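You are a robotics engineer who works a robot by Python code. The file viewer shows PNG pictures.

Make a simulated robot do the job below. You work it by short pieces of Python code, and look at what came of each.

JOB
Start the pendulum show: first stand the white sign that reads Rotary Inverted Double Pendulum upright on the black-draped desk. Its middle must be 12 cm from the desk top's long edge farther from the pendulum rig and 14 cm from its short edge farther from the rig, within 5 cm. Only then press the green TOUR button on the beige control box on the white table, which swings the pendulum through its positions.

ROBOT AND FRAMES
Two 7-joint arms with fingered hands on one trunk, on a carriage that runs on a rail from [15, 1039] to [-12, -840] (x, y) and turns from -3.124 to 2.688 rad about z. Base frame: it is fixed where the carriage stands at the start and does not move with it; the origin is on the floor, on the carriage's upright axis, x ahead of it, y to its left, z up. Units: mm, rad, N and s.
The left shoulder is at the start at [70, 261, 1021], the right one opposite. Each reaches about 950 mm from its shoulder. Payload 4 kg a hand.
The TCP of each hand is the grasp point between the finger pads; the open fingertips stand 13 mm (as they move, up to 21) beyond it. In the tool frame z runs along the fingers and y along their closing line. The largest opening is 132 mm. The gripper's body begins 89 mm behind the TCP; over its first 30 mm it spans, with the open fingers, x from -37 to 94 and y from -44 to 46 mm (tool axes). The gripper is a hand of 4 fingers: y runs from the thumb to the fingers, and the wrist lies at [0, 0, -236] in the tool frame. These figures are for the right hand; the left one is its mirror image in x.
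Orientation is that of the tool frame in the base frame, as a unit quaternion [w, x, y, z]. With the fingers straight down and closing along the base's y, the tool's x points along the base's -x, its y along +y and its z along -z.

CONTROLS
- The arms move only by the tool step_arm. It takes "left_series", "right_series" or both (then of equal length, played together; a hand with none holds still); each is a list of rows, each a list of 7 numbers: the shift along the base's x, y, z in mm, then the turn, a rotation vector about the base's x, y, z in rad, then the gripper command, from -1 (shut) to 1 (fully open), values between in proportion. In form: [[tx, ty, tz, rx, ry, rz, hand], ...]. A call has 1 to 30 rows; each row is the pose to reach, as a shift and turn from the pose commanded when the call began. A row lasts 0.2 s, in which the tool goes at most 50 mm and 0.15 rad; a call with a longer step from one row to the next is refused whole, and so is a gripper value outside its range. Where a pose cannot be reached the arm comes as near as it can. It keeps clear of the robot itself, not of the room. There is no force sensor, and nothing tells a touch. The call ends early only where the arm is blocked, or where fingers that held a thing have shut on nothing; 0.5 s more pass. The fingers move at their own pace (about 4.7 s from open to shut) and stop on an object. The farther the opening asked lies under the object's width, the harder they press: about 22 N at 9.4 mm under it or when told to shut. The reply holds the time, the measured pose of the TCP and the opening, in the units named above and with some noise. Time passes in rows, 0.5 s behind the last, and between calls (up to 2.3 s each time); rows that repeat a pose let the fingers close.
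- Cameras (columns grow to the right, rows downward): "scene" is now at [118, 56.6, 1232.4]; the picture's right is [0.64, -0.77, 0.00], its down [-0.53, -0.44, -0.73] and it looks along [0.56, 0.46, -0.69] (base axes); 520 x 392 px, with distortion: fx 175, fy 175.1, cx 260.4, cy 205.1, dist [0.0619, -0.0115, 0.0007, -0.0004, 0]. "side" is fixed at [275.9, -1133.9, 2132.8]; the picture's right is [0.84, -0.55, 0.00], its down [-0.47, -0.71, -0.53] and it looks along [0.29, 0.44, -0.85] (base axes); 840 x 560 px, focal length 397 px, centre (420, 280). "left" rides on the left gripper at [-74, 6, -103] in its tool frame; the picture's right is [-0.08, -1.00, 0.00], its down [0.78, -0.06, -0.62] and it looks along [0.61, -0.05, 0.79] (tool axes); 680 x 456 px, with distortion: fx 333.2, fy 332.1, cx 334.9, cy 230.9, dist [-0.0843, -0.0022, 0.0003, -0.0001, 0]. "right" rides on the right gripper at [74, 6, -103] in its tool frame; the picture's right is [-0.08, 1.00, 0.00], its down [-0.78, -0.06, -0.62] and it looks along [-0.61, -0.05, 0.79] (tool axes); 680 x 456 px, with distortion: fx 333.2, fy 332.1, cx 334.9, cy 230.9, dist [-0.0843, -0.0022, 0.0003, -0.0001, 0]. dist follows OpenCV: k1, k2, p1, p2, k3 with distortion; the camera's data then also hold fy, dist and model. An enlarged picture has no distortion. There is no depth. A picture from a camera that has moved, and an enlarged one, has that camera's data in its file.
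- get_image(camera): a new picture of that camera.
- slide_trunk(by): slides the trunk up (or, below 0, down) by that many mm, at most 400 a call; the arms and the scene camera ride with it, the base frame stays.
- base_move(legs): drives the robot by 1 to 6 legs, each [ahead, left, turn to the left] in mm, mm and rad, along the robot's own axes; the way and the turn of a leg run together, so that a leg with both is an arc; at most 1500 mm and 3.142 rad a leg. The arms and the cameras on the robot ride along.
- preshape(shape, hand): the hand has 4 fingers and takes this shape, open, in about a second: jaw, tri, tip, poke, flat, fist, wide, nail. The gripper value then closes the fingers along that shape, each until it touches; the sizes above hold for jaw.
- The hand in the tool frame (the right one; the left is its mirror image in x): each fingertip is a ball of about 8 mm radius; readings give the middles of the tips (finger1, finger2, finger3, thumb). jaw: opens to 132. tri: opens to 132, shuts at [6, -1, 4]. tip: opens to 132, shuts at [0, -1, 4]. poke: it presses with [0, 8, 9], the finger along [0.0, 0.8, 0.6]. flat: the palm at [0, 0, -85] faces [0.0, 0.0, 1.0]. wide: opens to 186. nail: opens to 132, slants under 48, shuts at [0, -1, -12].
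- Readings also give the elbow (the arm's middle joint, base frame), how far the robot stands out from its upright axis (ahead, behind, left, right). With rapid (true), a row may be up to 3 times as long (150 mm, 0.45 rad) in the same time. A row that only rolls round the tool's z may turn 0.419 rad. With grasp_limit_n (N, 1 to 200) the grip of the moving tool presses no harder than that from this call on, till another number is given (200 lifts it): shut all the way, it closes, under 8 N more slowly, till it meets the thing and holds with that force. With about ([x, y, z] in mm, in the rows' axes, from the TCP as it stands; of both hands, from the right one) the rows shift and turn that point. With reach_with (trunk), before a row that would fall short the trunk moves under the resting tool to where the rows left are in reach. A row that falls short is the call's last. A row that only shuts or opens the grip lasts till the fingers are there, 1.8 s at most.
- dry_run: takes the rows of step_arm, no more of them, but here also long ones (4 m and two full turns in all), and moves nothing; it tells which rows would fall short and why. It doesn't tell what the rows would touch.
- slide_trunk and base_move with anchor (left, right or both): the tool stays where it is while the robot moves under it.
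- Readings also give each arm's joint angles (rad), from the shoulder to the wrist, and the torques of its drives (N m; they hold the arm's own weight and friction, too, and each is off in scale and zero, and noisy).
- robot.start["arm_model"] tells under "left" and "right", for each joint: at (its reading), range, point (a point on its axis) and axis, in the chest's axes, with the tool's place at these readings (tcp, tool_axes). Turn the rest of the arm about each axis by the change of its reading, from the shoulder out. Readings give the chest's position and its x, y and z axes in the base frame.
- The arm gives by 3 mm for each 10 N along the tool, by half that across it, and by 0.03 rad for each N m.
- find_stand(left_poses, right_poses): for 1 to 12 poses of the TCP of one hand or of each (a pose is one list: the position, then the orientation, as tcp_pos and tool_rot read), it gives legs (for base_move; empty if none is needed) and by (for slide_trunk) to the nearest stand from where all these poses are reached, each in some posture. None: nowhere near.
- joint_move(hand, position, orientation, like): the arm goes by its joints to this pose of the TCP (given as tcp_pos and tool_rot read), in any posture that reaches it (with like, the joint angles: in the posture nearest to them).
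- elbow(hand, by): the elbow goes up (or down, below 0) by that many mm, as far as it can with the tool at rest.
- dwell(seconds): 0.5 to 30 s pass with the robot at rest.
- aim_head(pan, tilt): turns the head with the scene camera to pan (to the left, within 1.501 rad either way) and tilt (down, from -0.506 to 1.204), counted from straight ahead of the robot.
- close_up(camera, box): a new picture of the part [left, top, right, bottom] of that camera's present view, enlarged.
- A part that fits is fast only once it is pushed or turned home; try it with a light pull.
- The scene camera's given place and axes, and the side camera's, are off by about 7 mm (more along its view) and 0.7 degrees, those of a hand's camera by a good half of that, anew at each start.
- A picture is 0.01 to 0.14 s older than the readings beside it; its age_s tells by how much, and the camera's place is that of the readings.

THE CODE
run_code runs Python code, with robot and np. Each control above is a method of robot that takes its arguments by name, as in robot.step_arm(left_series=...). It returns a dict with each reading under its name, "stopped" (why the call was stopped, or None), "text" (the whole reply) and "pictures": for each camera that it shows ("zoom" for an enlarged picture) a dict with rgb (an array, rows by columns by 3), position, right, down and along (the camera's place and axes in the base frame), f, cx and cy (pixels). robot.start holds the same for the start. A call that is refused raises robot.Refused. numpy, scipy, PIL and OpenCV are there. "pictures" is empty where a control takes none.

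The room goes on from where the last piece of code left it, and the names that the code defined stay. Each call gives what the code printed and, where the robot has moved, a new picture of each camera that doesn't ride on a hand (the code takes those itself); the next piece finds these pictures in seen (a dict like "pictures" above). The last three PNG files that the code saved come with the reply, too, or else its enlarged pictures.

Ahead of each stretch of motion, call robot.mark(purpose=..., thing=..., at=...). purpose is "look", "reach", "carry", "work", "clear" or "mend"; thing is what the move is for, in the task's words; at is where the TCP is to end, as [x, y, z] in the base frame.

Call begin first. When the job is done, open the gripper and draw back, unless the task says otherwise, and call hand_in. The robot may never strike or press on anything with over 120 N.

Request:
begin()

```text
The code runs in /workdir/runs/start0.
time_s: 0.0
left_tcp_pos: [361.3, 420.6, 1027.1]
left_tool_rot: [0.0, 0.0, 1.0, 0.0]
left_opening: 131.8
left_shape: jaw
left_fingertips: [[-22.6, 73.9, 4.6], [-0.2, 74.4, 4.8], [23.4, 74.2, 4.6], [-0.1, -76.3, 4.5]]
left_joint angles: [2.613, 1.337, -2.042, 1.902, -1.164, 2.011, -0.969]
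left_joint torques: [5.73, -10.03, 9.38, -3.16, 0.55, 0.02, 0.03]
left_elbow: [140.8, 615.9, 1111.8]
right_tcp_pos: [666.8, 73.0, 1004.8]
right_tool_rot: [-0.001, 0.0, 1.0, 0.0]
right_opening: 131.9
right_shape: jaw
right_fingertips: [[23.5, 74.4, 5.1], [-0.1, 74.0, 5.2], [-23.5, 74.4, 4.8], [0.4, -75.3, 4.1]]
right_joint angles: [1.841, -0.41, -1.045, 0.396, 1.278, -1.957, -0.756]
right_joint torques: [18.07, 3.11, 2.96, 3.29, -0.75, 0.09, -0.11]
right_elbow: [383.2, -88.5, 1123.1]
trunk travel left (down, up): [-498.0, 442.0]
robot x, y, heading: [1.6, 1.7, 0.002]
stands out: [716.0, 219.0, 1251.0, 1052.0]
chest position: [0.3, -0.0, 1020.5]
chest axes: [[1.0, 0.0, 0.0], [0.0, 1.0, 0.0], [0.0, 0.0, 1.0]]
head pan, tilt: [0.695, 0.759]
at 0 s; pictures: scene, side
```

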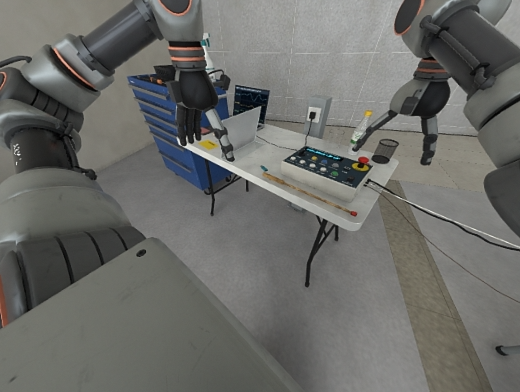

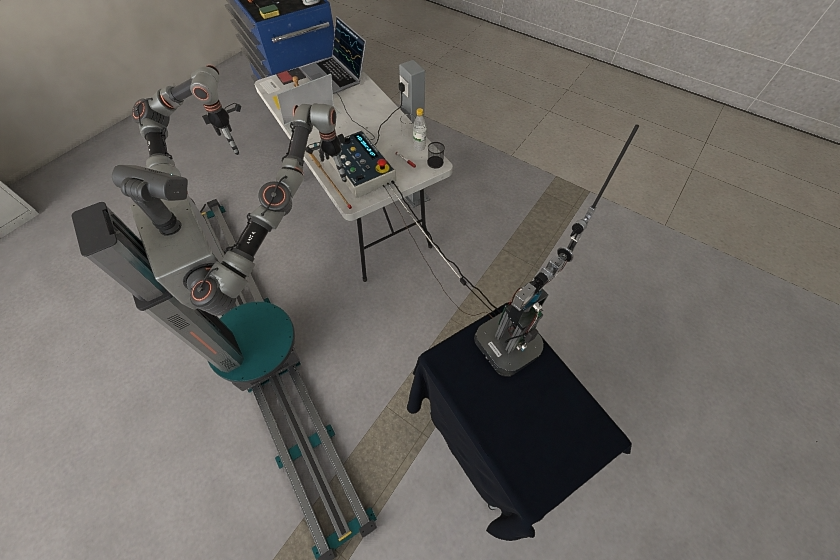

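```python
from PIL import Image
import json
print({k:(v if k not in('pictures','text') else '') for k,v in robot.start.items()})
def save(p,n):
    Image.fromarray(p['rgb']).save(n)
def cu(cam,box,n):
    r=robot.close_up(camera=cam,box=box); p=r['pictures']['zoom']; save(p,n); print(n,p['rgb'].shape,{k:v for k,v in p.items() if k!='rgb'}); return p
z1=cu('side',[240,0,480,230],'z1.png')
z2=cu('scene',[170,80,300,180],'z2.png')
z3=cu('side',[390,260,660,550],'z3.png')
```

```text
{'stopped': None, 'text': '', 'time_s': 0.0, 'left_tcp_pos': [361.3, 420.6, 1027.1], 'left_tool_rot': [0.0, 0.0, 1.0, 0.0], 'left_opening': 131.8, 'left_shape': 'jaw', 'left_fingertips': [[-22.6, 73.9, 4.6], [-0.2, 74.4, 4.8], [23.4, 74.2, 4.6], [-0.1, -76.3, 4.5]], 'left_joint angles': [2.613, 1.337, -2.042, 1.902, -1.164, 2.011, -0.969], 'left_joint torques': [5.73, -10.03, 9.38, -3.16, 0.55, 0.02, 0.03], 'left_elbow': [140.8, 615.9, 1111.8], 'right_tcp_pos': [666.8, 73.0, 1004.8], 'right_tool_rot': [-0.001, 0.0, 1.0, 0.0], 'right_opening': 131.9, 'right_shape': 'jaw', 'right_fingertips': [[23.5, 74.4, 5.1], [-0.1, 74.0, 5.2], [-23.5, 74.4, 4.8], [0.4, -75.3, 4.1]], 'right_joint angles': [1.841, -0.41, -1.045, 0.396, 1.278, -1.957, -0.756], 'right_joint torques': [18.07, 3.11, 2.96, 3.29, -0.75, 0.09, -0.11], 'right_elbow': [383.2, -88.5, 1123.1], 'trunk travel left (down, up)': [-498.0, 442.0], 'robot x, y, heading': [1.6, 1.7, 0.002], 'stands out': [716.0, 219.0, 1251.0, 1052.0], 'chest position': [0.3, -0.0, 1020.5], 'chest axes': [[1.0, 0.0, 0.0], [0.0, 1.0, 0.0], [0.0, 0.0, 1.0]], 'head pan, tilt': [0.695, 0.759], 'pictures': '', 'arm_model': {'left': {'at': [2.61258, 1.3364, -2.04221, 1.90293, -1.16326, 2.00992, -0.96831], 'range': [[-1.15192, 2.96706], [-0.40143, 2.56563], [-2.56563, 2.56563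], [0.03491, 2.51327], [-2.86234, 2.86234], [-2.00713, 2.00713], [-3.00197, 3.00197]], 'point': [[70.0, 187.9, 0.0], [70.0, 261.0, 0.0], [83.1, 369.7, 22.4], [139.7, 616.9, 91.0], [230.5, 589.4, 147.2], [361.4, 420.9, 242.7], [361.4, 420.9, 187.7]], 'axis': [[0.0, -1.0, 0.0], [-0.8633, 0.0, 0.5047], [-0.1172, -0.9727, -0.2005], [0.5462, 0.1055, -0.831], [-0.7459, 0.5127, -0.4252], [0.5664, 0.8241, 0.0], [0.0, 0.0, 1.0]], 'slides': [False, False, False, False, False, False, False], 'tcp': [361.4, 420.9, 6.4], 'tool_axes': [[-1.0, -0.0003, 0.0], [-0.0003, 1.0, 0.0], [0.0, 0.0, -1.0]]}, 'right': {'at': [1.84062, -0.40998, -1.0451, 0.39671, 1.27845, -1.95704, -0.75573], 'range': [[-1.15192, 2.96706], [-0.40143, 2.56563], [-2.56563, 2.56563], [0.03491, 2.51327], [-2.86234, 2.86234], [-2.00713, 2.00713], [-3.00197, 3.00197]], 'point': [[70.0, -187.9, 0.0], [70.0, -261.0, 0.0], [168.8, -216.5, 27.3], [384.8, -87.7, 103.3], [476.1, -34.5, 134.8], [665.9, 72.6, 219.5], [665.9, 72.6, 164.5]], 'axis': [[0.0, -1.0, 0.0], [0.2665, 0.0, -0.9638], [0.8839, 0.3986, 0.2444], [-0.0378, -0.4602, 0.887], [0.6352, 0.6742, 0.3768], [0.7278, -0.6858, 0.0001], [0.0002, 0.0, -1.0]], 'slides': [False, False, False, False, False, False, False], 'tcp': [666.0, 72.6, -16.9], 'tool_axes': [[-1.0, 0.0001, -0.0002], [0.0001, 1.0, 0.0], [0.0002, 0.0, -1.0]]}}}
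z1.png (560, 840, 3) {'position': array([  275.9, -1133.9,  2132.8]), 'right': array([ 0.837 , -0.5472,  0.    ]), 'down': array([-0.4655, -0.7119, -0.5258]), 'along': array([ 0.2877,  0.4401, -0.8506]), 'f': 967.1, 'cx': 566.1, 'cy': 681.7, 'age_s': 0.021}
z2.png (392, 520, 3) {'position': array([ 118. ,   56.6, 1232.4]), 'right': array([ 0.6399, -0.7685,  0.    ]), 'down': array([-0.5291, -0.4406, -0.7252]), 'along': array([ 0.5573,  0.4641, -0.6885]), 'f': 706.6, 'cx': 359.6, 'cy': 491.4, 'age_s': 0.02}
z3.png (560, 840, 3) {'position': array([  275.9, -1133.9,  2132.8]), 'right': array([ 0.837 , -0.5472,  0.    ]), 'down': array([-0.4655, -0.7119, -0.5258]), 'along': array([ 0.2877,  0.4401, -0.8506]), 'f': 767.0, 'cx': 217.2, 'cy': 38.6, 'age_s': 0.039}
at 3 s; pictures: z1.png, z2.png, z3.png
```

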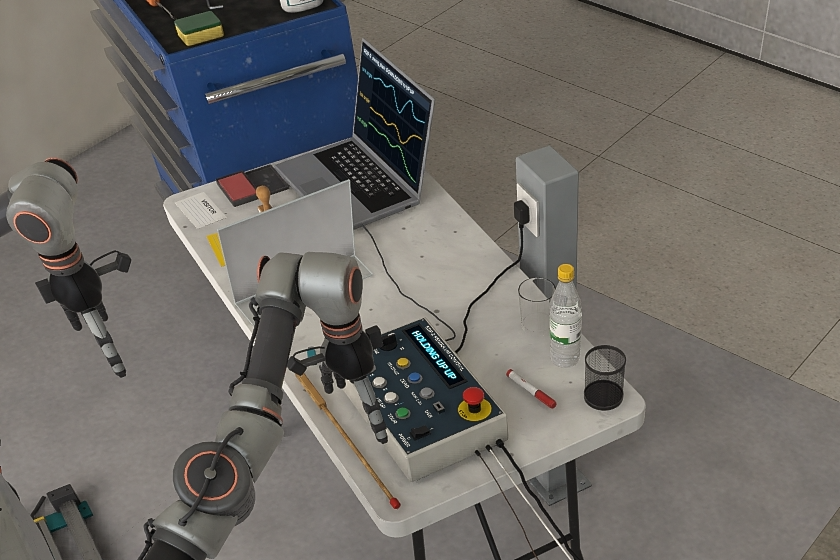

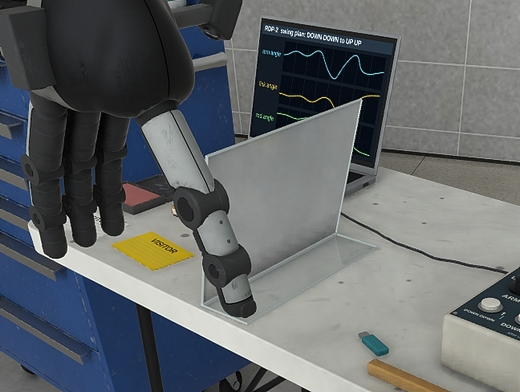

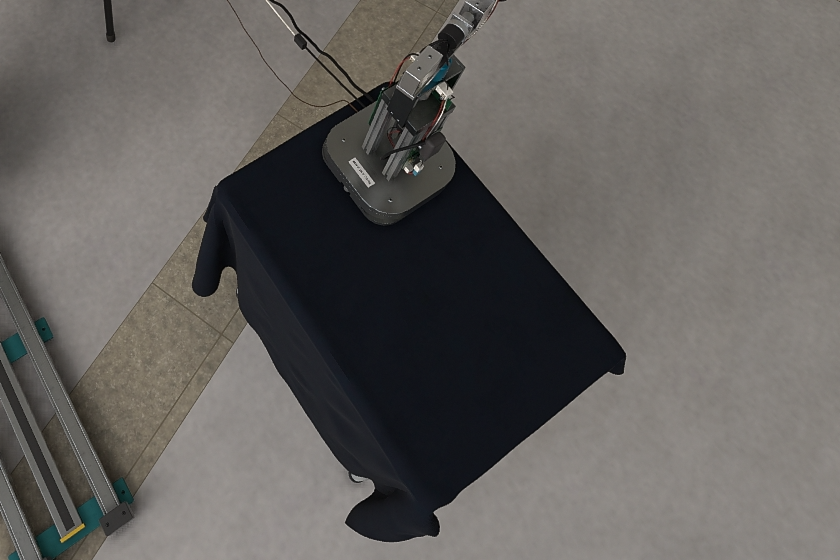

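```python
def gi(cam,n):
    r=robot.get_image(camera=cam); p=r['pictures'][cam]; save(p,n); print(n,p['rgb'].shape,{k:v for k,v in p.items() if k!='rgb'}); return p
L0=gi('left','L0.png'); R0=gi('right','R0.png')
z4=cu('side',[255,55,375,145],'z4.png')
```

```text
L0.png (456, 680, 3) {'position': array([ 434.7,  427.4, 1131.1]), 'right': array([ 7.77e-02, -9.97e-01,  6.00e-04]), 'down': array([-0.7847, -0.0608,  0.6169]), 'along': array([-0.6149, -0.0484, -0.7871]), 'f': 333.2, 'cx': 334.9, 'cy': 230.9, 'fy': 332.1, 'dist': array([-0.0843, -0.0022,  0.0003, -0.0001,  0.    ]), 'model': 'radial', 'age_s': 0.022}
R0.png (456, 680, 3) {'position': array([ 591.1,   78.7, 1107.1]), 'right': array([ 7.490e-02,  9.972e-01, -2.000e-04]), 'down': array([ 0.7844, -0.0588,  0.6175]), 'along': array([ 0.6157, -0.0464, -0.7865]), 'f': 333.2, 'cx': 334.9, 'cy': 230.9, 'fy': 332.1, 'dist': array([-0.0843, -0.0022,  0.0003, -0.0001,  0.    ]), 'model': 'radial', 'age_s': 0.039}
z4.png (560, 840, 3) {'position': array([  275.9, -1133.9,  2132.8]), 'right': array([ 0.837 , -0.5472,  0.    ]), 'down': array([-0.4655, -0.7119, -0.5258]), 'along': array([ 0.2877,  0.4401, -0.8506]), 'f': 2471.4, 'cx': 1073.3, 'cy': 1400.0, 'age_s': 0.039}
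at 3 s; pictures: L0.png, R0.png, z4.png
```

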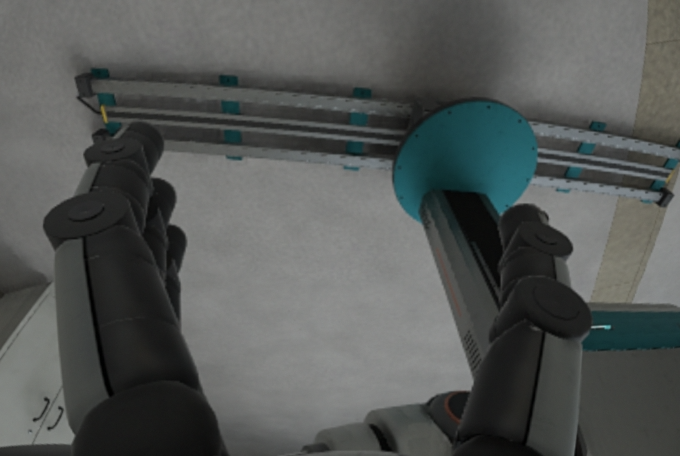

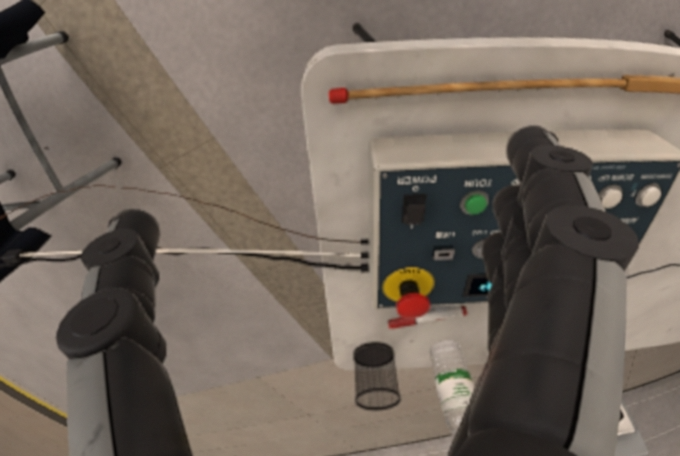

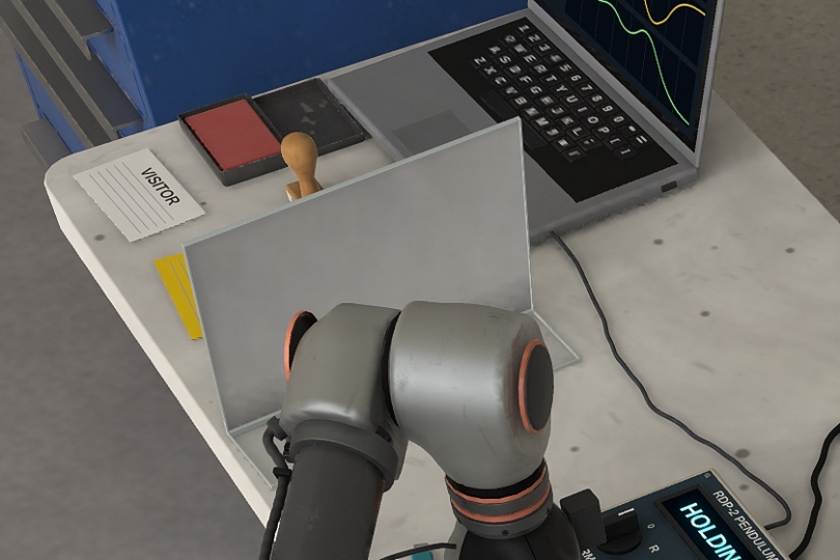

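```python
import cv2
np.set_printoptions(precision=3,suppress=True)
def ray(p,u,v):
    if 'dist' in p and p['dist'] is not None:
        K=np.array([[p['f'],0,p['cx']],[0,p.get('fy',p['f']),p['cy']],[0,0,1.]])
        x,y=cv2.undistortPointsIter(np.array([[[u,v]]],float),K,np.array(p['dist'],float),None,None,(3,100,1e-9))[0,0]
    else:
        x,y=(u-p['cx'])/p['f'],(v-p['cy'])/p['f']
    d=np.array(p['along'])+x*np.array(p['right'])+y*np.array(p['down'])
    return np.array(p['position'],float),d/np.linalg.norm(d)
def tri(*obs):
    A=np.zeros((3,3));b=np.zeros(3);rs=[ray(*o) for o in obs]
    for o,d in rs:
        M=np.eye(3)-np.outer(d,d);A+=M;b+=M@o
    X=np.linalg.solve(A,b)
    return X,[round(float(np.linalg.norm(np.cross(X-o,d))),1) for o,d in rs]
def onz(p,u,v,z):
    o,d=ray(p,u,v);return o+d*(z-o[2])/d[2]
def proj(p,X):
    q=np.array(X,float)-p['position'];x=q@p['right']/(q@p['along']);y=q@p['down']/(q@p['along'])
    if 'dist' in p and p['dist'] is not None:
        k1,k2,p1,p2,k3=p['dist'];r2=x*x+y*y;s=1+k1*r2+k2*r2*r2+k3*r2**3
        x,y=x*s+2*p1*x*y+p2*(r2+2*x*x),y*s+p1*(r2+2*y*y)+2*p2*x*y
    return np.array([p['cx']+p['f']*x,p['cy']+p.get('fy',p['f'])*y])
for n,a,b in [('TL',(207,156),(184,245)),('TR',(362,99),(520,118)),('BR',(336,233),(533,311)),('FR',(378,248),(580,359)),('BL',(203,303),(228,433))]:
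    print(n,tri((z2,*a),(z4,*b)))
z5=cu('scene',[205,95,275,165],'z5.png')
z6=cu('scene',[270,135,385,215],'z6.png')
z7=cu('side',[320,120,410,200],'z7.png')
```

```text
TL (array([675.558, 758.103, 948.407]), [3.7, 3.7])
TR (array([975.538, 769.223, 948.12 ]), [4.0, 4.0])
BR (array([970.665, 820.761, 741.491]), [5.1, 5.1])
FR (array([974.313, 735.013, 740.562]), [6.1, 6.1])
BL (array([670.106, 806.183, 745.112]), [5.3, 5.3])
z5.png (392, 520, 3) {'position': array([ 118. ,   56.6, 1232.4]), 'right': array([ 0.64 , -0.768,  0.   ]), 'down': array([-0.529, -0.441, -0.725]), 'along': array([ 0.557,  0.464, -0.689]), 'f': 1007.4, 'cx': 376.0, 'cy': 620.0, 'age_s': 0.031}
z6.png (392, 520, 3) {'position': array([ 118. ,   56.6, 1232.4]), 'right': array([ 0.64 , -0.768,  0.   ]), 'down': array([-0.529, -0.441, -0.725]), 'along': array([ 0.557,  0.464, -0.689]), 'f': 814.0, 'cx': -44.5, 'cy': 334.3, 'age_s': 0.031}
z7.png (560, 840, 3) {'position': array([  275.9, -1133.9,  2132.8]), 'right': array([ 0.837, -0.547,  0.   ]), 'down': array([-0.466, -0.712, -0.526]), 'along': array([ 0.288,  0.44 , -0.851]), 'f': 2780.3, 'cx': 805.0, 'cy': 1120.0, 'age_s': 0.039}
at 3 s; pictures: z5.png, z6.png, z7.png
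```

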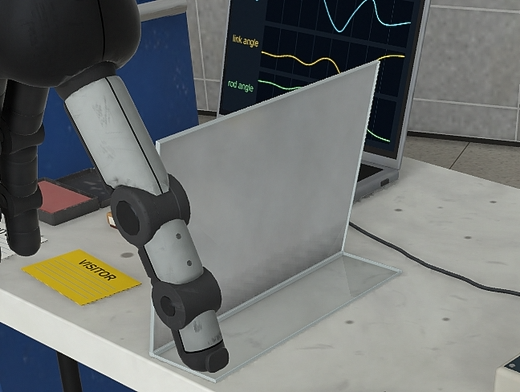

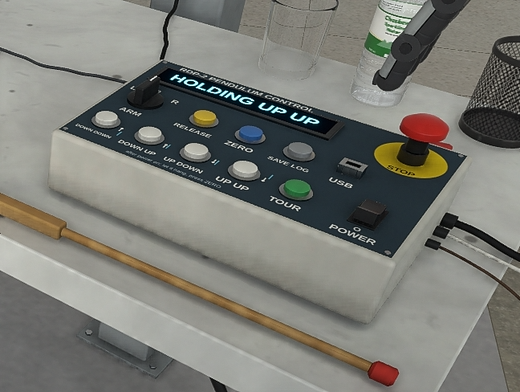

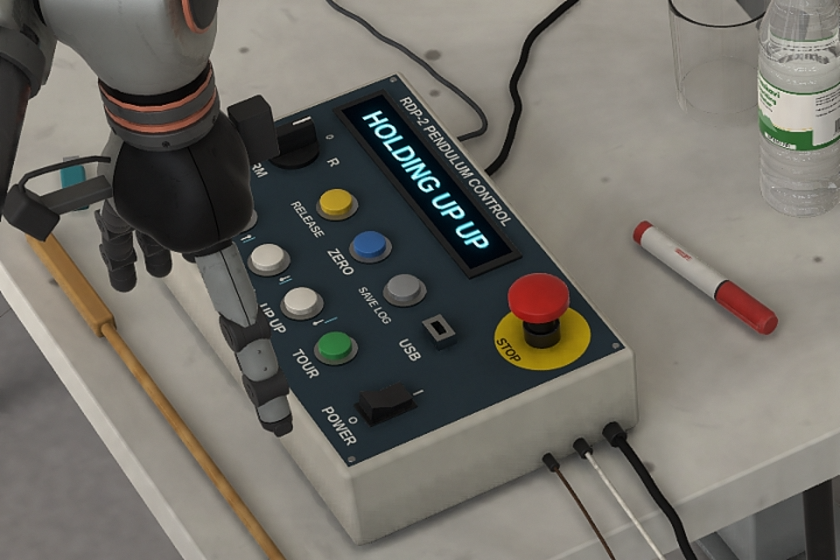

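```python
def gam(p,n,g=0.45):
    a=(255*(p['rgb']/255.)**g).astype(np.uint8); Image.fromarray(a).save(n)
def boost(p,n,k=5):
    a=np.clip(p['rgb'].astype(float)*k,0,255).astype(np.uint8); Image.fromarray(a).save(n)
boost(z3,'z3b.png')
print('green',tri((z6,297,188),(z7,335,345)),tri((z6,297,188),(R0,475,204)),tri((z7,335,345),(R0,475,204)))
for z in (700,750,800):
    print(z,[onz(z3,*q,z) for q in [(219,183),(385,82),(625,352),(437,511)]])
```

```text
green (array([785.984, 217.676, 829.017]), [1.6, 1.6]) (array([790.935, 214.216, 822.405]), [4.3, 4.3]) (array([778.469, 202.014, 843.12 ]), [3.2, 3.2])
700 [array([ 580.73 , -674.015,  700.   ]), array([ 999.296, -678.021,  700.   ]), array([ 1005.465, -1324.487,   700.   ]), array([  569.74 , -1323.211,   700.   ])]
750 [array([ 570.092, -690.064,  750.   ]), array([ 974.052, -693.93 ,  750.   ]), array([  980.006, -1317.836,   750.   ]), array([  559.486, -1316.605,   750.   ])]
800 [array([ 559.455, -706.112,  800.   ]), array([ 948.807, -709.839,  800.   ]), array([  954.546, -1311.185,   800.   ]), array([  549.232, -1309.998,   800.   ])]
at 3 s; pictures: z3b.png
```

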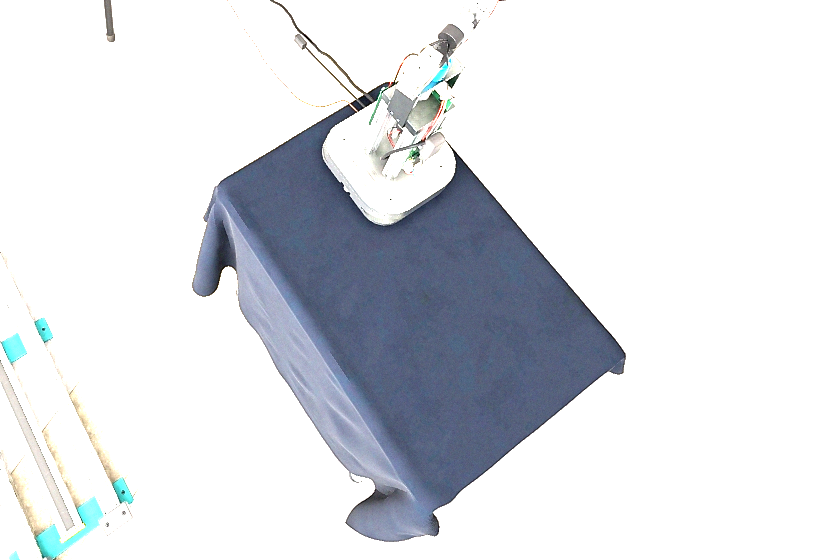

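```python
from scipy.spatial.transform import Rotation as Rot
from scipy.optimize import least_squares
AM=robot.start['arm_model']
def fk(h,q):
    m=AM[h];T=np.eye(4);pts=[]
    for i in range(7):
        a=np.array(m['axis'][i]);a=a/np.linalg.norm(a);p=np.array(m['point'][i])
        pts.append(T[:3,:3]@p+T[:3,3])
        R=Rot.from_rotvec(a*(q[i]-m['at'][i])).as_matrix();S=np.eye(4);S[:3,:3]=R;S[:3,3]=p-R@p;T=T@S
    return T[:3,:3]@np.array(m['tcp'])+T[:3,3],T[:3,:3]@np.array(m['tool_axes']).T,pts
def Rz(a): return Rot.from_rotvec([0,0,a]).as_matrix()
def Rx(a): return Rot.from_rotvec([a,0,0]).as_matrix()
def Ry(a): return Rot.from_rotvec([0,a,0]).as_matrix()
def q2R(q): return Rot.from_quat([q[1],q[2],q[3],q[0]]).as_matrix()
def R2q(R):
    q=Rot.from_matrix(R).as_quat();return [float(q[3]),float(q[0]),float(q[1]),float(q[2])]
def railx(y): return -12+27*(y+840)/1879
def ik(h,P,R,by,hd,q0=None,cz=1020.5):
    m=AM[h];q0=np.array(m['at'] if q0 is None else q0);lo,hi=np.array(m['range']).T
    Pc=Rz(-hd)@(np.array(P)-[railx(by),by,cz]);Rc=Rz(-hd)@R
    def f(q):
        p,r,_=fk(h,q);return np.r_[p-Pc,300*Rot.from_matrix(r@Rc.T).as_rotvec(),1.0*(q-q0)]
    s=least_squares(f,np.clip(q0,lo+1e-3,hi-1e-3),bounds=(lo,hi))
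    el=Rz(hd)@fk(h,s.x)[2][3]+[railx(by),by,cz]
    return s.x,round(float(np.linalg.norm(s.fun[:6])),1),el
Rd=np.diag([-1.,1,-1])
lean=np.arctan2(50,205);yaw=np.arctan2(13,300);print(np.degrees([lean,yaw]))
Rg=Rz(yaw)@Rx(lean)@Rd
top=np.array([825.5,763.7,948.3]);Pg=top+40*Rg[:,2];print(Pg,Rg)
Rp=Rz(np.pi/2)@Rx(lean)@Rd;Pp=np.array([690,-1175,890.])
for by,hd in [(300,-.5),(400,-.7),(450,-.9),(500,-1.0),(550,-1.1),(650,-1.1)]:
    print('g',by,hd,ik('left',Pg,Rg,by,hd))
for by,hd in [(-840,-.9),(-840,-1.1),(-840,-1.3)]:
    print('p',by,hd,ik('left',Pp,Rp,by,hd))
print(robot.find_stand(left_poses=[list(Pg)+R2q(Rg)])['text'])
print(robot.find_stand(left_poses=[list(Pp)+R2q(Rp)])['text'])
print(robot.find_stand(right_poses=[list(Pg)+R2q(Rg)])['text'])
print(robot.find_stand(right_poses=[list(Pp)+R2q(Rp)])['text'])
z8=cu('side',[460,110,660,390],'z8.png')
z9=cu('side',[465,310,555,385],'z9.png')
```

```text
[13.707  2.481]
[825.09  773.169 909.439] [[-0.999 -0.042 -0.01 ]
 [-0.043  0.971  0.237]
 [ 0.     0.237 -0.972]]
g 300 -0.5 (array([ 2.134,  1.084, -2.323,  0.481, -1.478,  1.649, -1.732]), 0.0, array([ 498.096,  690.657, 1106.351]))
g 400 -0.7 (array([ 2.532,  1.418, -2.309,  0.911, -1.85 ,  1.855, -1.455]), 0.0, array([ 510.591,  792.888, 1073.857]))
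g 450 -0.9 (array([ 1.55 ,  1.732, -1.109,  1.082, -2.042,  2.007, -1.422]), 0.0, array([ 526.442,  813.599, 1035.172]))
g 500 -1.0 (array([ 1.501,  1.84 , -1.109,  1.16 , -1.966,  2.007, -1.329]), 0.0, array([ 534.888,  839.878, 1039.497]))
g 550 -1.1 (array([ 1.483,  1.936, -1.127,  1.218, -1.911,  2.007, -1.248]), 0.0, array([ 543.98 ,  861.916, 1043.277]))
g 650 -1.1 (array([ 1.28 ,  1.803, -0.991,  1.271, -1.809,  2.007, -1.021]), 0.0, array([ 578.449,  920.101, 1054.191]))
p -840 -0.9 (array([ 1.863,  0.489, -2.211,  0.555, -0.83 ,  1.695,  0.883]), 0.0, array([ 561.889, -897.388, 1100.608]))
p -840 -1.1 (array([ 2.064,  0.862, -2.343,  0.919, -0.886,  1.602,  1.003]), 0.0, array([ 599.792, -875.385, 1124.136]))
p -840 -1.3 (array([ 2.287,  1.225, -2.376,  1.11 , -1.105,  1.676,  1.101]), 0.0, array([ 622.476, -866.732, 1099.684]))
legs: [[7.4, 510.8, 0.0], [0.0, 0.0, -1.047]]
by: 100.0
legs: [[-12.1, -837.7, 0.0], [0.0, 0.0, -1.571]]
by: 0.0
legs: [[9.5, 660.8, 0.0], [0.0, 0.0, 1.047]]
by: 100.0
legs: [[-12.1, -837.7, 0.0], [0.0, 0.0, 0.524]]
by: 100.0
z8.png (560, 840, 3) {'position': array([  275.9, -1133.9,  2132.8]), 'right': array([ 0.837, -0.547,  0.   ]), 'down': array([-0.466, -0.712, -0.526]), 'along': array([ 0.288,  0.44 , -0.851]), 'f': 794.4, 'cx': 140.0, 'cy': 340.0, 'age_s': 0.039}
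z9.png (560, 840, 3) {'position': array([  275.9, -1133.9,  2132.8]), 'right': array([ 0.837, -0.547,  0.   ]), 'down': array([-0.466, -0.712, -0.526]), 'along': array([ 0.288,  0.44 , -0.851]), 'f': 2965.7, 'cx': -252.0, 'cy': -224.0, 'age_s': 0.039}
at 3 s; pictures: scene, side, z8.png, z9.png
```

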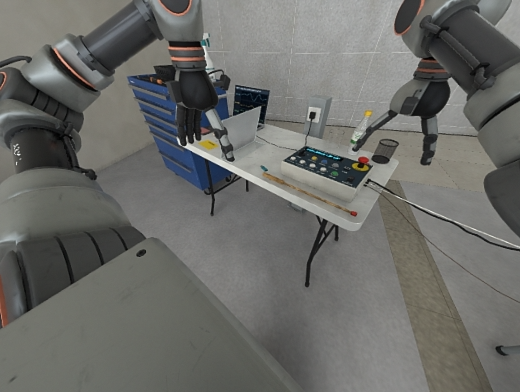

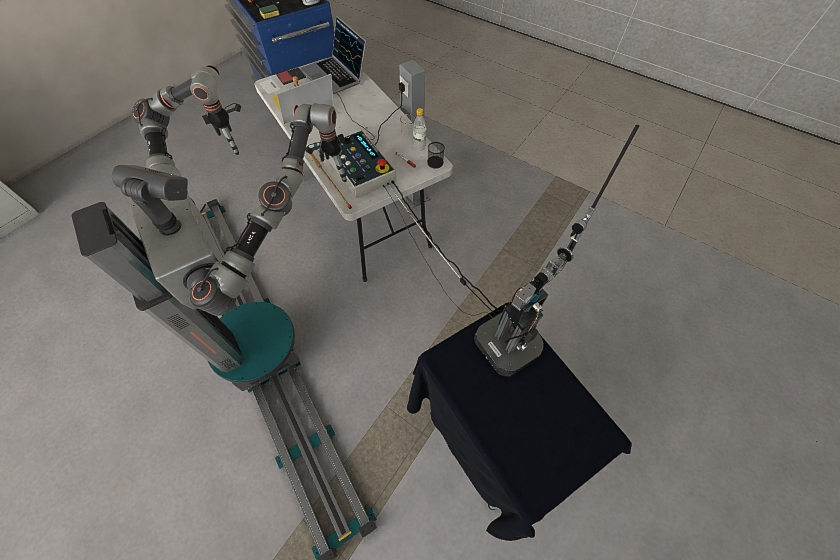

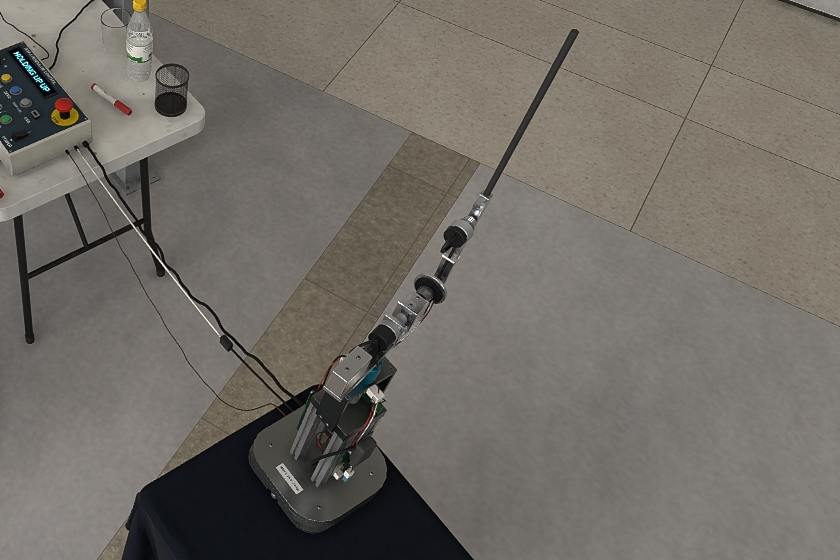

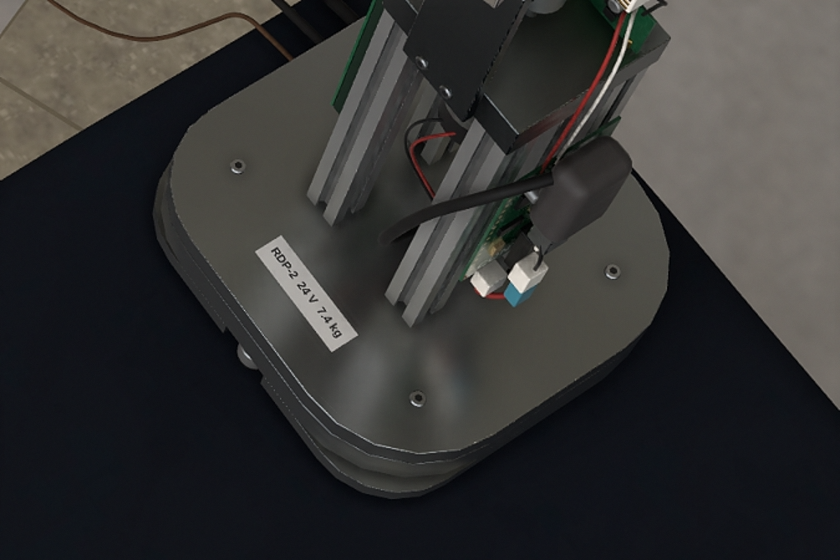

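```python
def show(r,keys=('stopped','time_s','left_tcp_pos','left_tool_rot','left_opening','left_joint angles','left_joint torques','left_elbow','right_tcp_pos','robot x, y, heading','chest position')):
    for k in keys: print(k,r.get(k))
def leg_to(r,y,hd):
    x0,y0,h0=r['robot x, y, heading'];th=hd-h0
    d=np.array([railx(y)-railx(y0),y-y0,0]);d=Rz(-(h0+th/2))@d/np.sinc(th/2/np.pi)
    return [float(d[0]),float(d[1]),float(th)]
robot.mark(purpose='reach',thing='white sign',at=[825,773,909])
lg=leg_to(robot.start,560,-1.05);print(lg)
r=robot.base_move(legs=[lg]);print(r['text'])
```

```text
[-285.3765983050448, 510.6266926420025, -1.052]
time_s: 6.6
left_tcp_pos: [551.9, 440.4, 1027.5]
left_tool_rot: [-0.001, 0.509, 0.861, 0.0]
left_opening: 131.8
left_shape: jaw
left_fingertips: [[-22.6, 73.9, 4.6], [-0.2, 74.4, 4.8], [23.4, 74.2, 4.6], [-0.1, -76.3, 4.5]]
left_joint angles: [2.613, 1.337, -2.042, 1.902, -1.164, 2.011, -0.969]
left_joint torques: [5.85, -9.74, 9.65, -3.13, 0.51, -0.03, 0.0]
left_elbow: [612.6, 728.3, 1110.7]
right_tcp_pos: [391.9, 5.1, 1004.5]
right_tool_rot: [0.0, 0.509, 0.861, 0.0]
right_opening: 131.9
right_shape: jaw
right_fingertips: [[23.5, 74.4, 5.1], [-0.1, 74.0, 5.2], [-23.5, 74.4, 4.8], [0.4, -75.3, 4.1]]
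right_joint angles: [1.841, -0.41, -1.045, 0.396, 1.278, -1.957, -0.756]
right_joint torques: [19.19, 2.79, 3.35, 3.35, -0.73, 0.18, -0.05]
right_elbow: [117.2, 172.6, 1127.5]
trunk travel left (down, up): [-498.0, 442.0]
robot x, y, heading: [7.6, 557.2, -1.067]
stands out: [1455.0, 665.0, 691.0, 899.0]
chest position: [7.6, 553.2, 1021.0]
chest axes: [[0.4816, -0.8764, 0.0003], [0.8764, 0.4816, -0.0003], [0.0001, 0.0004, 1.0]]
head pan, tilt: [0.695, 0.759]
cut short: leg 1
at 7 s; pictures: scene, side
```

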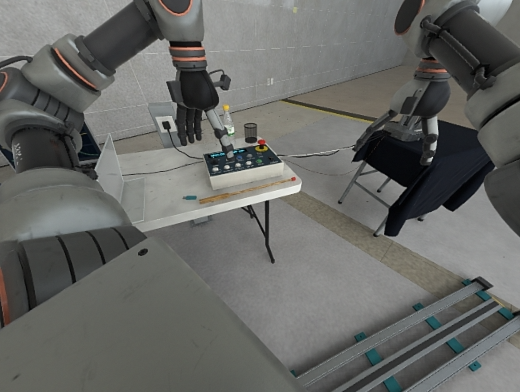

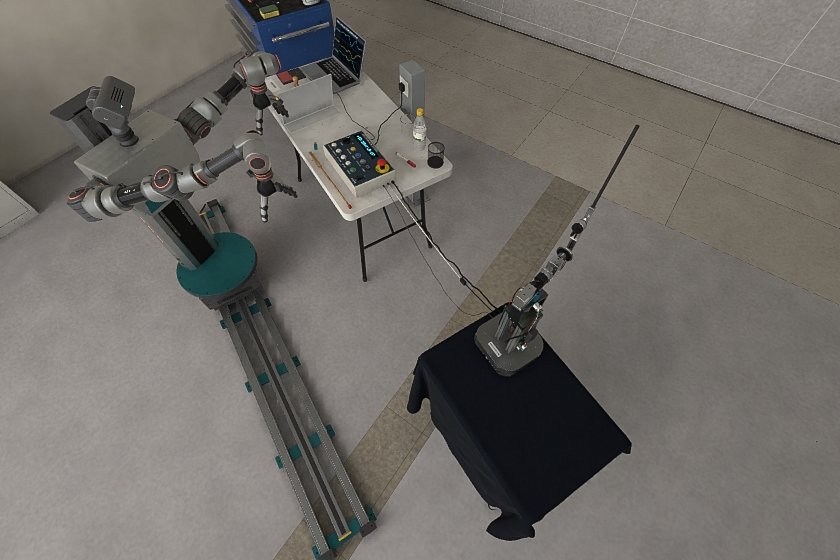

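```python
S1=seen['scene']
a1=cu('scene',[70,125,180,235],'a1.png')
a2=cu('side',[255,60,360,140],'a2.png')
a3=cu('scene',[195,130,295,200],'a3.png')
```

```text
a1.png (392, 520, 3) {'position': array([ 114.7,  477.8, 1232.4]), 'right': array([-0.365, -0.931,  0.   ]), 'down': array([-0.641,  0.252, -0.725]), 'along': array([ 0.675, -0.265, -0.689]), 'f': 636.1, 'cx': 730.8, 'cy': 284.5, 'age_s': 0.024}
a2.png (560, 840, 3) {'position': array([  275.9, -1133.9,  2132.8]), 'right': array([ 0.837, -0.547,  0.   ]), 'down': array([-0.466, -0.712, -0.526]), 'along': array([ 0.288,  0.44 , -0.851]), 'f': 2780.3, 'cx': 1207.5, 'cy': 1540.0, 'age_s': 0.032}
a3.png (392, 520, 3) {'position': array([ 114.7,  477.8, 1232.4]), 'right': array([-0.365, -0.931,  0.   ]), 'down': array([-0.641,  0.252, -0.725]), 'along': array([ 0.675, -0.265, -0.689]), 'f': 915.7, 'cx': 339.2, 'cy': 403.2, 'age_s': 0.024}
at 7 s; pictures: a1.png, a2.png, a3.png
```

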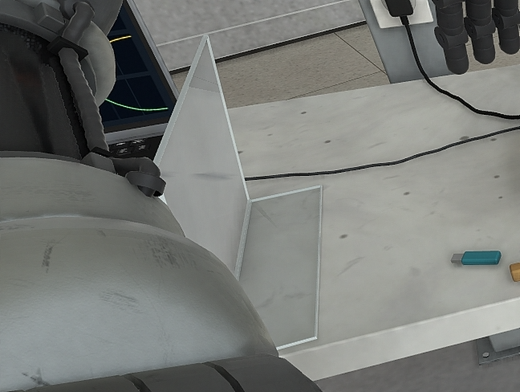

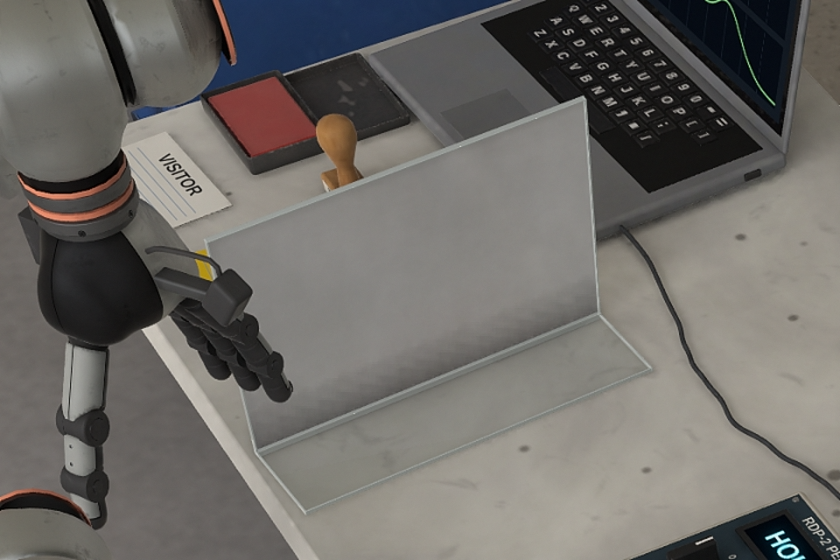

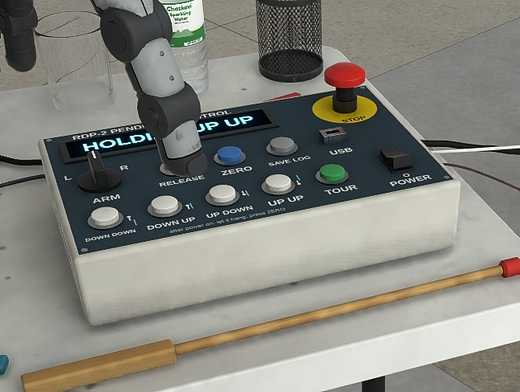

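```python
pts={'TR':[(z5,379,61),(a1,207,35),(a2,584,97)],'BR':[(z5,343,253),(a1,248,201),(a2,599,314)],'FR':[(z5,403,271),(a1,322,186),(a2,652,368)],'FL':[(z5,215,380),(a1,317,340),(a2,306,513)],'TL':[(z5,157,142),(a2,206,241)],'BL':[(z5,152,354),(a2,257,454)],'G':[(z6,297,188),(a3,333,172),(z7,335,345)]}
for k,o in pts.items(): print(k,tri(*o),tri(*o[:2]),tri(*o[-2:]))
def pose(r,h='left'): return np.array(r[h+'_tcp_pos']),q2R(r[h+'_tool_rot'])
from scipy.spatial.transform import Slerp
from scipy.interpolate import PchipInterpolator
def rows(P0,R0_,way,g0,step=40,rot=0.12,n=None):
    # way: list of (P,R,grip); smooth path, eased at the ends
    Ps=[np.array(P0,float)]+[np.array(w[0],float) for w in way];Rs=[R0_]+[w[1] for w in way];gs=[g0]+[w[2] for w in way]
    t=[0]
    for i in range(1,len(Ps)):
        t.append(t[-1]+max(np.linalg.norm(Ps[i]-Ps[i-1])/step,np.linalg.norm(Rot.from_matrix(Rs[i]@Rs[i-1].T).as_rotvec())/rot,1e-3))
    N=n or int(np.ceil(t[-1]))+1
    w=np.ones(N)
    if N>2: w[0]=w[-1]=0.5
    ts=np.minimum(np.cumsum(w)/w.sum()*t[-1],t[-1])
    pi=PchipInterpolator(t,np.array(Ps));sl=Slerp(t,Rot.from_matrix(np.array(Rs)))
    return [[float(x) for x in np.r_[pi(s)-Ps[0],Rot.from_matrix(sl(s).as_matrix()@R0_.T).as_rotvec(),np.interp(s,t,gs)]] for s in ts]
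P,Rr=pose(r)
Ppre=top-45*Rg[:,2]
rw=rows(P,Rr,[(Ppre,Rg,0.2),(Pg,Rg,0.2)],1)
print(len(rw));print(robot.dry_run(left_series=rw)['text'])
rw=rows(P,Rr,[(Ppre,Rg,0.2),(Pg,Rg,0.2),(Pg+[0,0,80],Rg,-1),(np.array([600,600,1000]),Rz(np.pi/2-0.1)@Rg,-1)],1,step=60,rot=.2)
print(len(rw));print(robot.dry_run(left_series=rw)['text'])
```

```text
TR (array([970.789, 761.736, 951.138]), [4.6, 3.1, 6.0]) (array([963.545, 756.407, 950.823]), [2.0, 2.0]) (array([970.132, 760.206, 954.384]), [4.0, 4.0])
BR (array([967.71 , 815.358, 744.039]), [6.1, 1.5, 6.9]) (array([970.708, 815.421, 739.268]), [2.7, 2.7]) (array([966.289, 814.611, 748.615]), [3.8, 3.8])
FR (array([970.575, 728.789, 745.214]), [4.9, 2.2, 6.9]) (array([971.689, 727.689, 741.398]), [1.4, 1.4]) (array([969.582, 728.609, 748.662]), [4.4, 4.4])
FL (array([669.94 , 714.08 , 747.306]), [4.3, 2.5, 6.6]) (array([669.682, 712.706, 744.102]), [1.0, 1.0]) (array([669.265, 713.421, 750.882]), [4.4, 4.4])
TL (array([674.889, 758.991, 948.081]), [3.5, 3.5]) (array([674.889, 758.991, 948.081]), [3.5, 3.5]) (array([674.889, 758.991, 948.081]), [3.5, 3.5])
BL (array([670.519, 808.754, 741.412]), [5.5, 5.5]) (array([670.519, 808.754, 741.412]), [5.5, 5.5]) (array([670.519, 808.754, 741.412]), [5.5, 5.5])
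G (array([786.961, 218.828, 827.829]), [2.0, 0.8, 1.6]) (array([790.905, 217.97 , 824.869]), [0.3, 0.3]) (array([786.755, 219.998, 828.292]), [0.6, 0.6])
14
left hand would fall short: row 2, 3, 4, 5, 6, 7, 8, 9, 10, 11, 12, 13, 14 (row 2: joint 1, 6 at its end (1 is at the shoulder); short by 60.0 mm and 0.105 rad; another posture of the arm reaches the last pose; with reach_with the robot looks for a place from which the rows are in reach)
left fingertips at the last pose, as now bent (base frame): [[844.0, 846.0, 922.0], [821.0, 845.0, 922.0], [798.0, 844.0, 922.0], [827.0, 700.0, 887.0]]
19
left hand would fall short: row 1, 2, 3, 4, 5, 6, 7, 8, 9, 10, 11, 12, 13, 14, 15, 16, 17, 18, 19 (row 1: joint 1, 6 at its end (1 is at the shoulder); short by 15.0 mm and 0.017 rad; another posture of the arm reaches the last pose; with reach_with the robot looks for a place from which the rows are in reach)
left fingertips at the last pose, as now bent (base frame): [[528.0, 626.0, 1013.0], [526.0, 603.0, 1013.0], [525.0, 580.0, 1013.0], [672.0, 595.0, 978.0]]
at 7 s; pictures: scene, side
```

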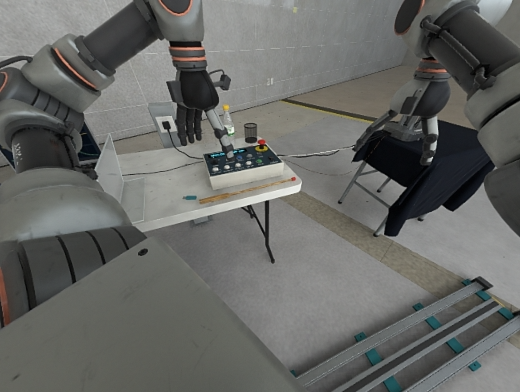

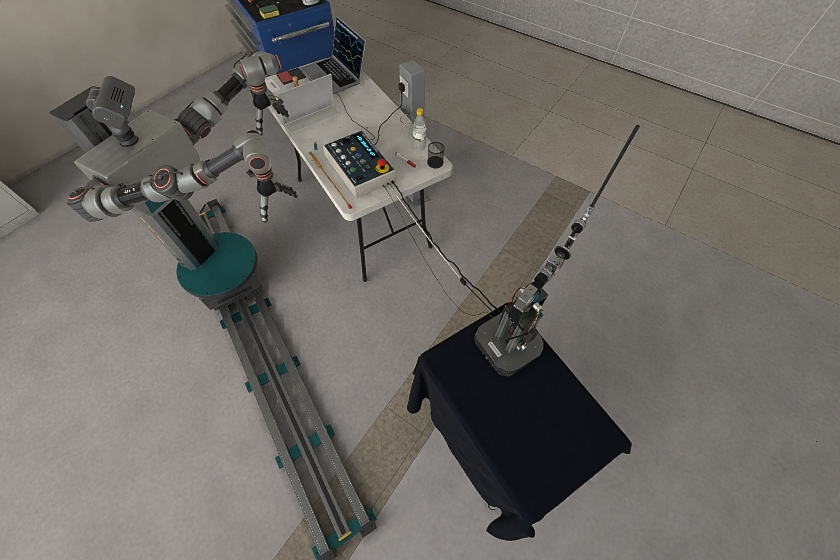

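```python
yaw=np.radians(2.3);lean=np.radians(14.5)
Rg=Rz(yaw)@Rx(lean)@Rd
top=np.array([822,757,950.]);Pg=top+38*Rg[:,2];Ppre=top-50*Rg[:,2]
Rp=Rz(np.pi/2)@Rx(lean)@Rd
def asif(r,by,hd,dz,P,R):
    x0,y0,h0=r['robot x, y, heading'];M=Rz(h0-hd)
    return M@(np.array(P)-[railx(by),by,dz])+[x0,y0,0],M@R
for dz in (100,150,200,250):
    D=np.array([0,0,dz])
    w=[(Ppre-D,Rg,0.2),(Pg-D,Rg,0.2),(Pg-D+[0,0,80],Rg,-1),(np.array([560,500,1000])-D,Rp,-1)]
    w+=[(*asif(r,-840,-1.25,dz,[690,-1175,z],Rp),-1) for z in (1000,880)]
    rw=rows(P,Rr,w,1,step=60,rot=.2)
    print(dz,len(rw),robot.dry_run(left_series=rw)['text'])
```

```text
100 25 left hand would fall short: row 1, 2, 3, 4, 5, 6, 7, 8, 9, 10, 11, 12, 13, 14, 15, 16, 17, 18 (row 1: joint 1, 6 at its end (1 is at the shoulder); short by 13.0 mm and 0.017 rad; another posture of the arm reaches the last pose; with reach_with the robot looks for a place from which the rows are in reach)
left fingertips at the last pose, as now bent (base frame): [[682.0, 364.0, 794.0], [686.0, 342.0, 794.0], [691.0, 319.0, 794.0], [829.0, 368.0, 757.0]]
150 25 left hand would fall short: row 1, 2, 3, 4, 5, 6, 7, 8, 9, 10, 11, 12, 13, 14, 15, 16, 17, 18 (row 1: joint 1, 6 at its end (1 is at the shoulder); short by 12.0 mm and 0.017 rad; another posture of the arm reaches the last pose; with reach_with the robot looks for a place from which the rows are in reach)
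left fingertips at the last pose, as now bent (base frame): [[682.0, 364.0, 744.0], [686.0, 342.0, 744.0], [691.0, 319.0, 744.0], [829.0, 368.0, 707.0]]
200 26 left hand would fall short: row 1, 2, 3, 4, 5, 6, 7, 8, 9, 10, 11, 12, 13, 14, 15, 16, 17, 18, 19 (row 1: joint 1, 6 at its end (1 is at the shoulder); short by 8.0 mm and 0.017 rad; another posture of the arm reaches the last pose; with reach_with the robot looks for a place from which the rows are in reach)
left fingertips at the last pose, as now bent (base frame): [[682.0, 364.0, 694.0], [686.0, 342.0, 694.0], [691.0, 319.0, 694.0], [829.0, 368.0, 657.0]]
250 26 left hand would fall short: row 1, 2, 3, 4, 5, 6, 7, 8, 9, 10, 11, 12, 13, 14, 15, 16, 17, 18, 19 (row 1: joint 1, 6 at its end (1 is at the shoulder); short by 5.0 mm and 0.0 rad; another posture of the arm reaches the last pose; with reach_with the robot looks for a place from which the rows are in reach)
left fingertips at the last pose, as now bent (base frame): [[682.0, 364.0, 644.0], [686.0, 342.0, 644.0], [691.0, 319.0, 644.0], [829.0, 368.0, 607.0]]
at 7 s; pictures: scene, side
```

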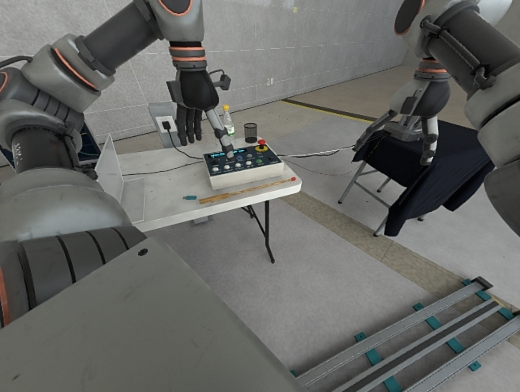

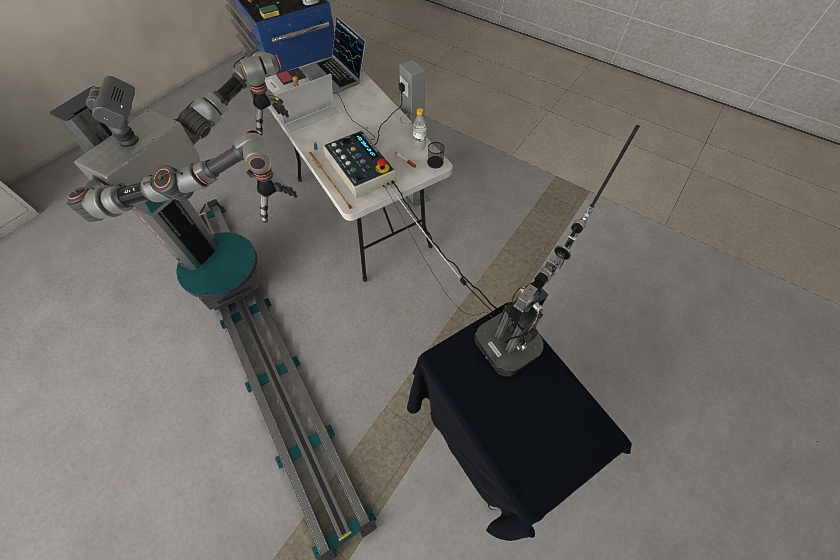

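```python
hd=r['robot x, y, heading'][2]
for by in (760,840,920):
  for dz in (0,100):
    w=[(*asif(r,by,hd,dz,p,R),g) for p,R,g in [(Ppre,Rg,0.2),(Pg,Rg,0.2),(Pg+[0,0,70],Rg,-1),(np.array([560,600,990]),Rp,-1)]]
    w+=[(*asif(r,-840,-1.25,dz,[690,-1175,z],Rp),-1) for z in (990,880)]
    rw=rows(P,Rr,w,1,step=60,rot=.2)
    print(by,dz,len(rw),robot.dry_run(left_series=rw)['text'].split('\n')[0])
```

```text
760 0 23 left hand would fall short: row 2, 3, 4, 5, 6, 7, 8, 9, 10, 11, 12, 13, 14, 15 (row 2: joint 1, 6 at its end (1 is at the shoulder); short by 32.0 mm and 0.087 rad; another posture of the arm reaches the last pose; with reach_with the robot looks for a place from which the rows are in reach)
760 100 23 left hand would fall short: row 2, 3, 4 (row 2: joint 1, 6 at its end (1 is at the shoulder); short by 23.0 mm and 0.052 rad; another posture of the arm reaches the last pose; with reach_with the robot looks for a place from which the rows are in reach)
840 0 23 every row is in reach
840 100 23 every row is in reach
920 0 23 every row is in reach
920 100 23 every row is in reach
at 7 s; pictures: scene, side
```

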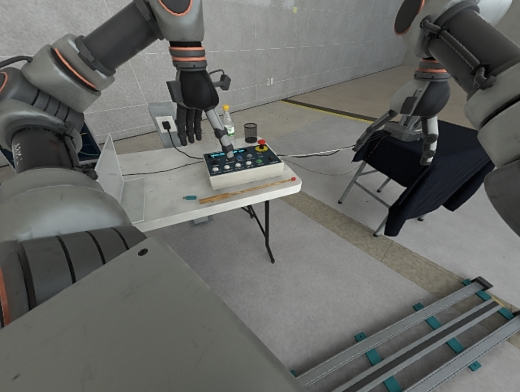

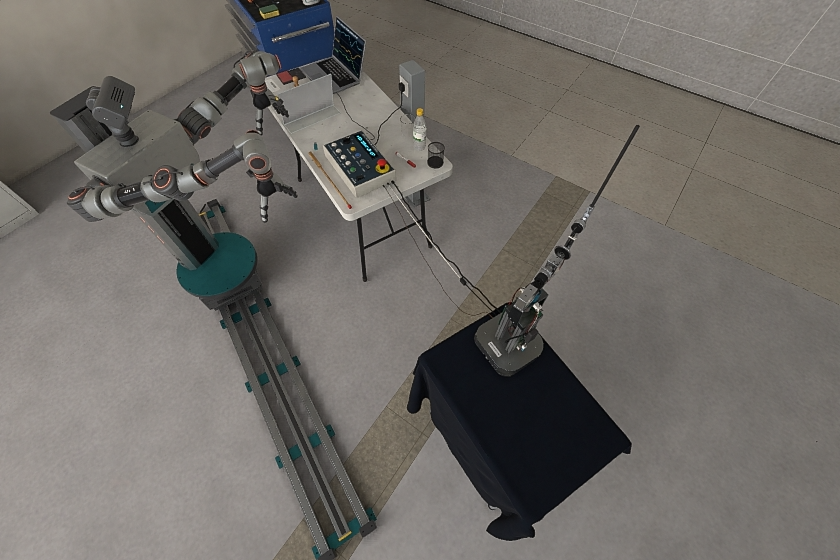

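```python
robot.mark(purpose='reach',thing='white sign',at=[float(x) for x in Pg])
r=robot.base_move(legs=[leg_to(r,900,hd)]);show(r)
P,Rr=pose(r)
rw=rows(P,Rr,[(Ppre,Rg,0.0),(Pg,Rg,0.0),(Pg+[0,0,70],Rg,-1),(np.array([560,600,990]),Rp,-1)],1,step=50,rot=.15)
print(robot.dry_run(left_series=rw)['text'])
```

```text
stopped None
time_s 9.6
left_tcp_pos [557.7, 787.9, 1027.7]
left_tool_rot [0.0, 0.507, 0.862, 0.0]
left_opening 131.8
left_joint angles [2.613, 1.337, -2.042, 1.902, -1.164, 2.011, -0.969]
left_joint torques [5.65, -9.71, 9.71, -2.94, 0.51, -0.06, 0.07]
left_elbow [619.3, 1073.2, 1112.3]
right_tcp_pos [399.6, 351.5, 1003.7]
robot x, y, heading [13.0, 899.7, -1.066]
chest position [13.6, 898.8, 1020.3]
every row is in reach
left fingertips at the last pose, as now bent (base frame): [[486.0, 622.0, 1003.0], [486.0, 599.0, 1003.0], [486.0, 576.0, 1003.0], [631.0, 599.0, 967.0]]
at 10 s; pictures: scene, side
```

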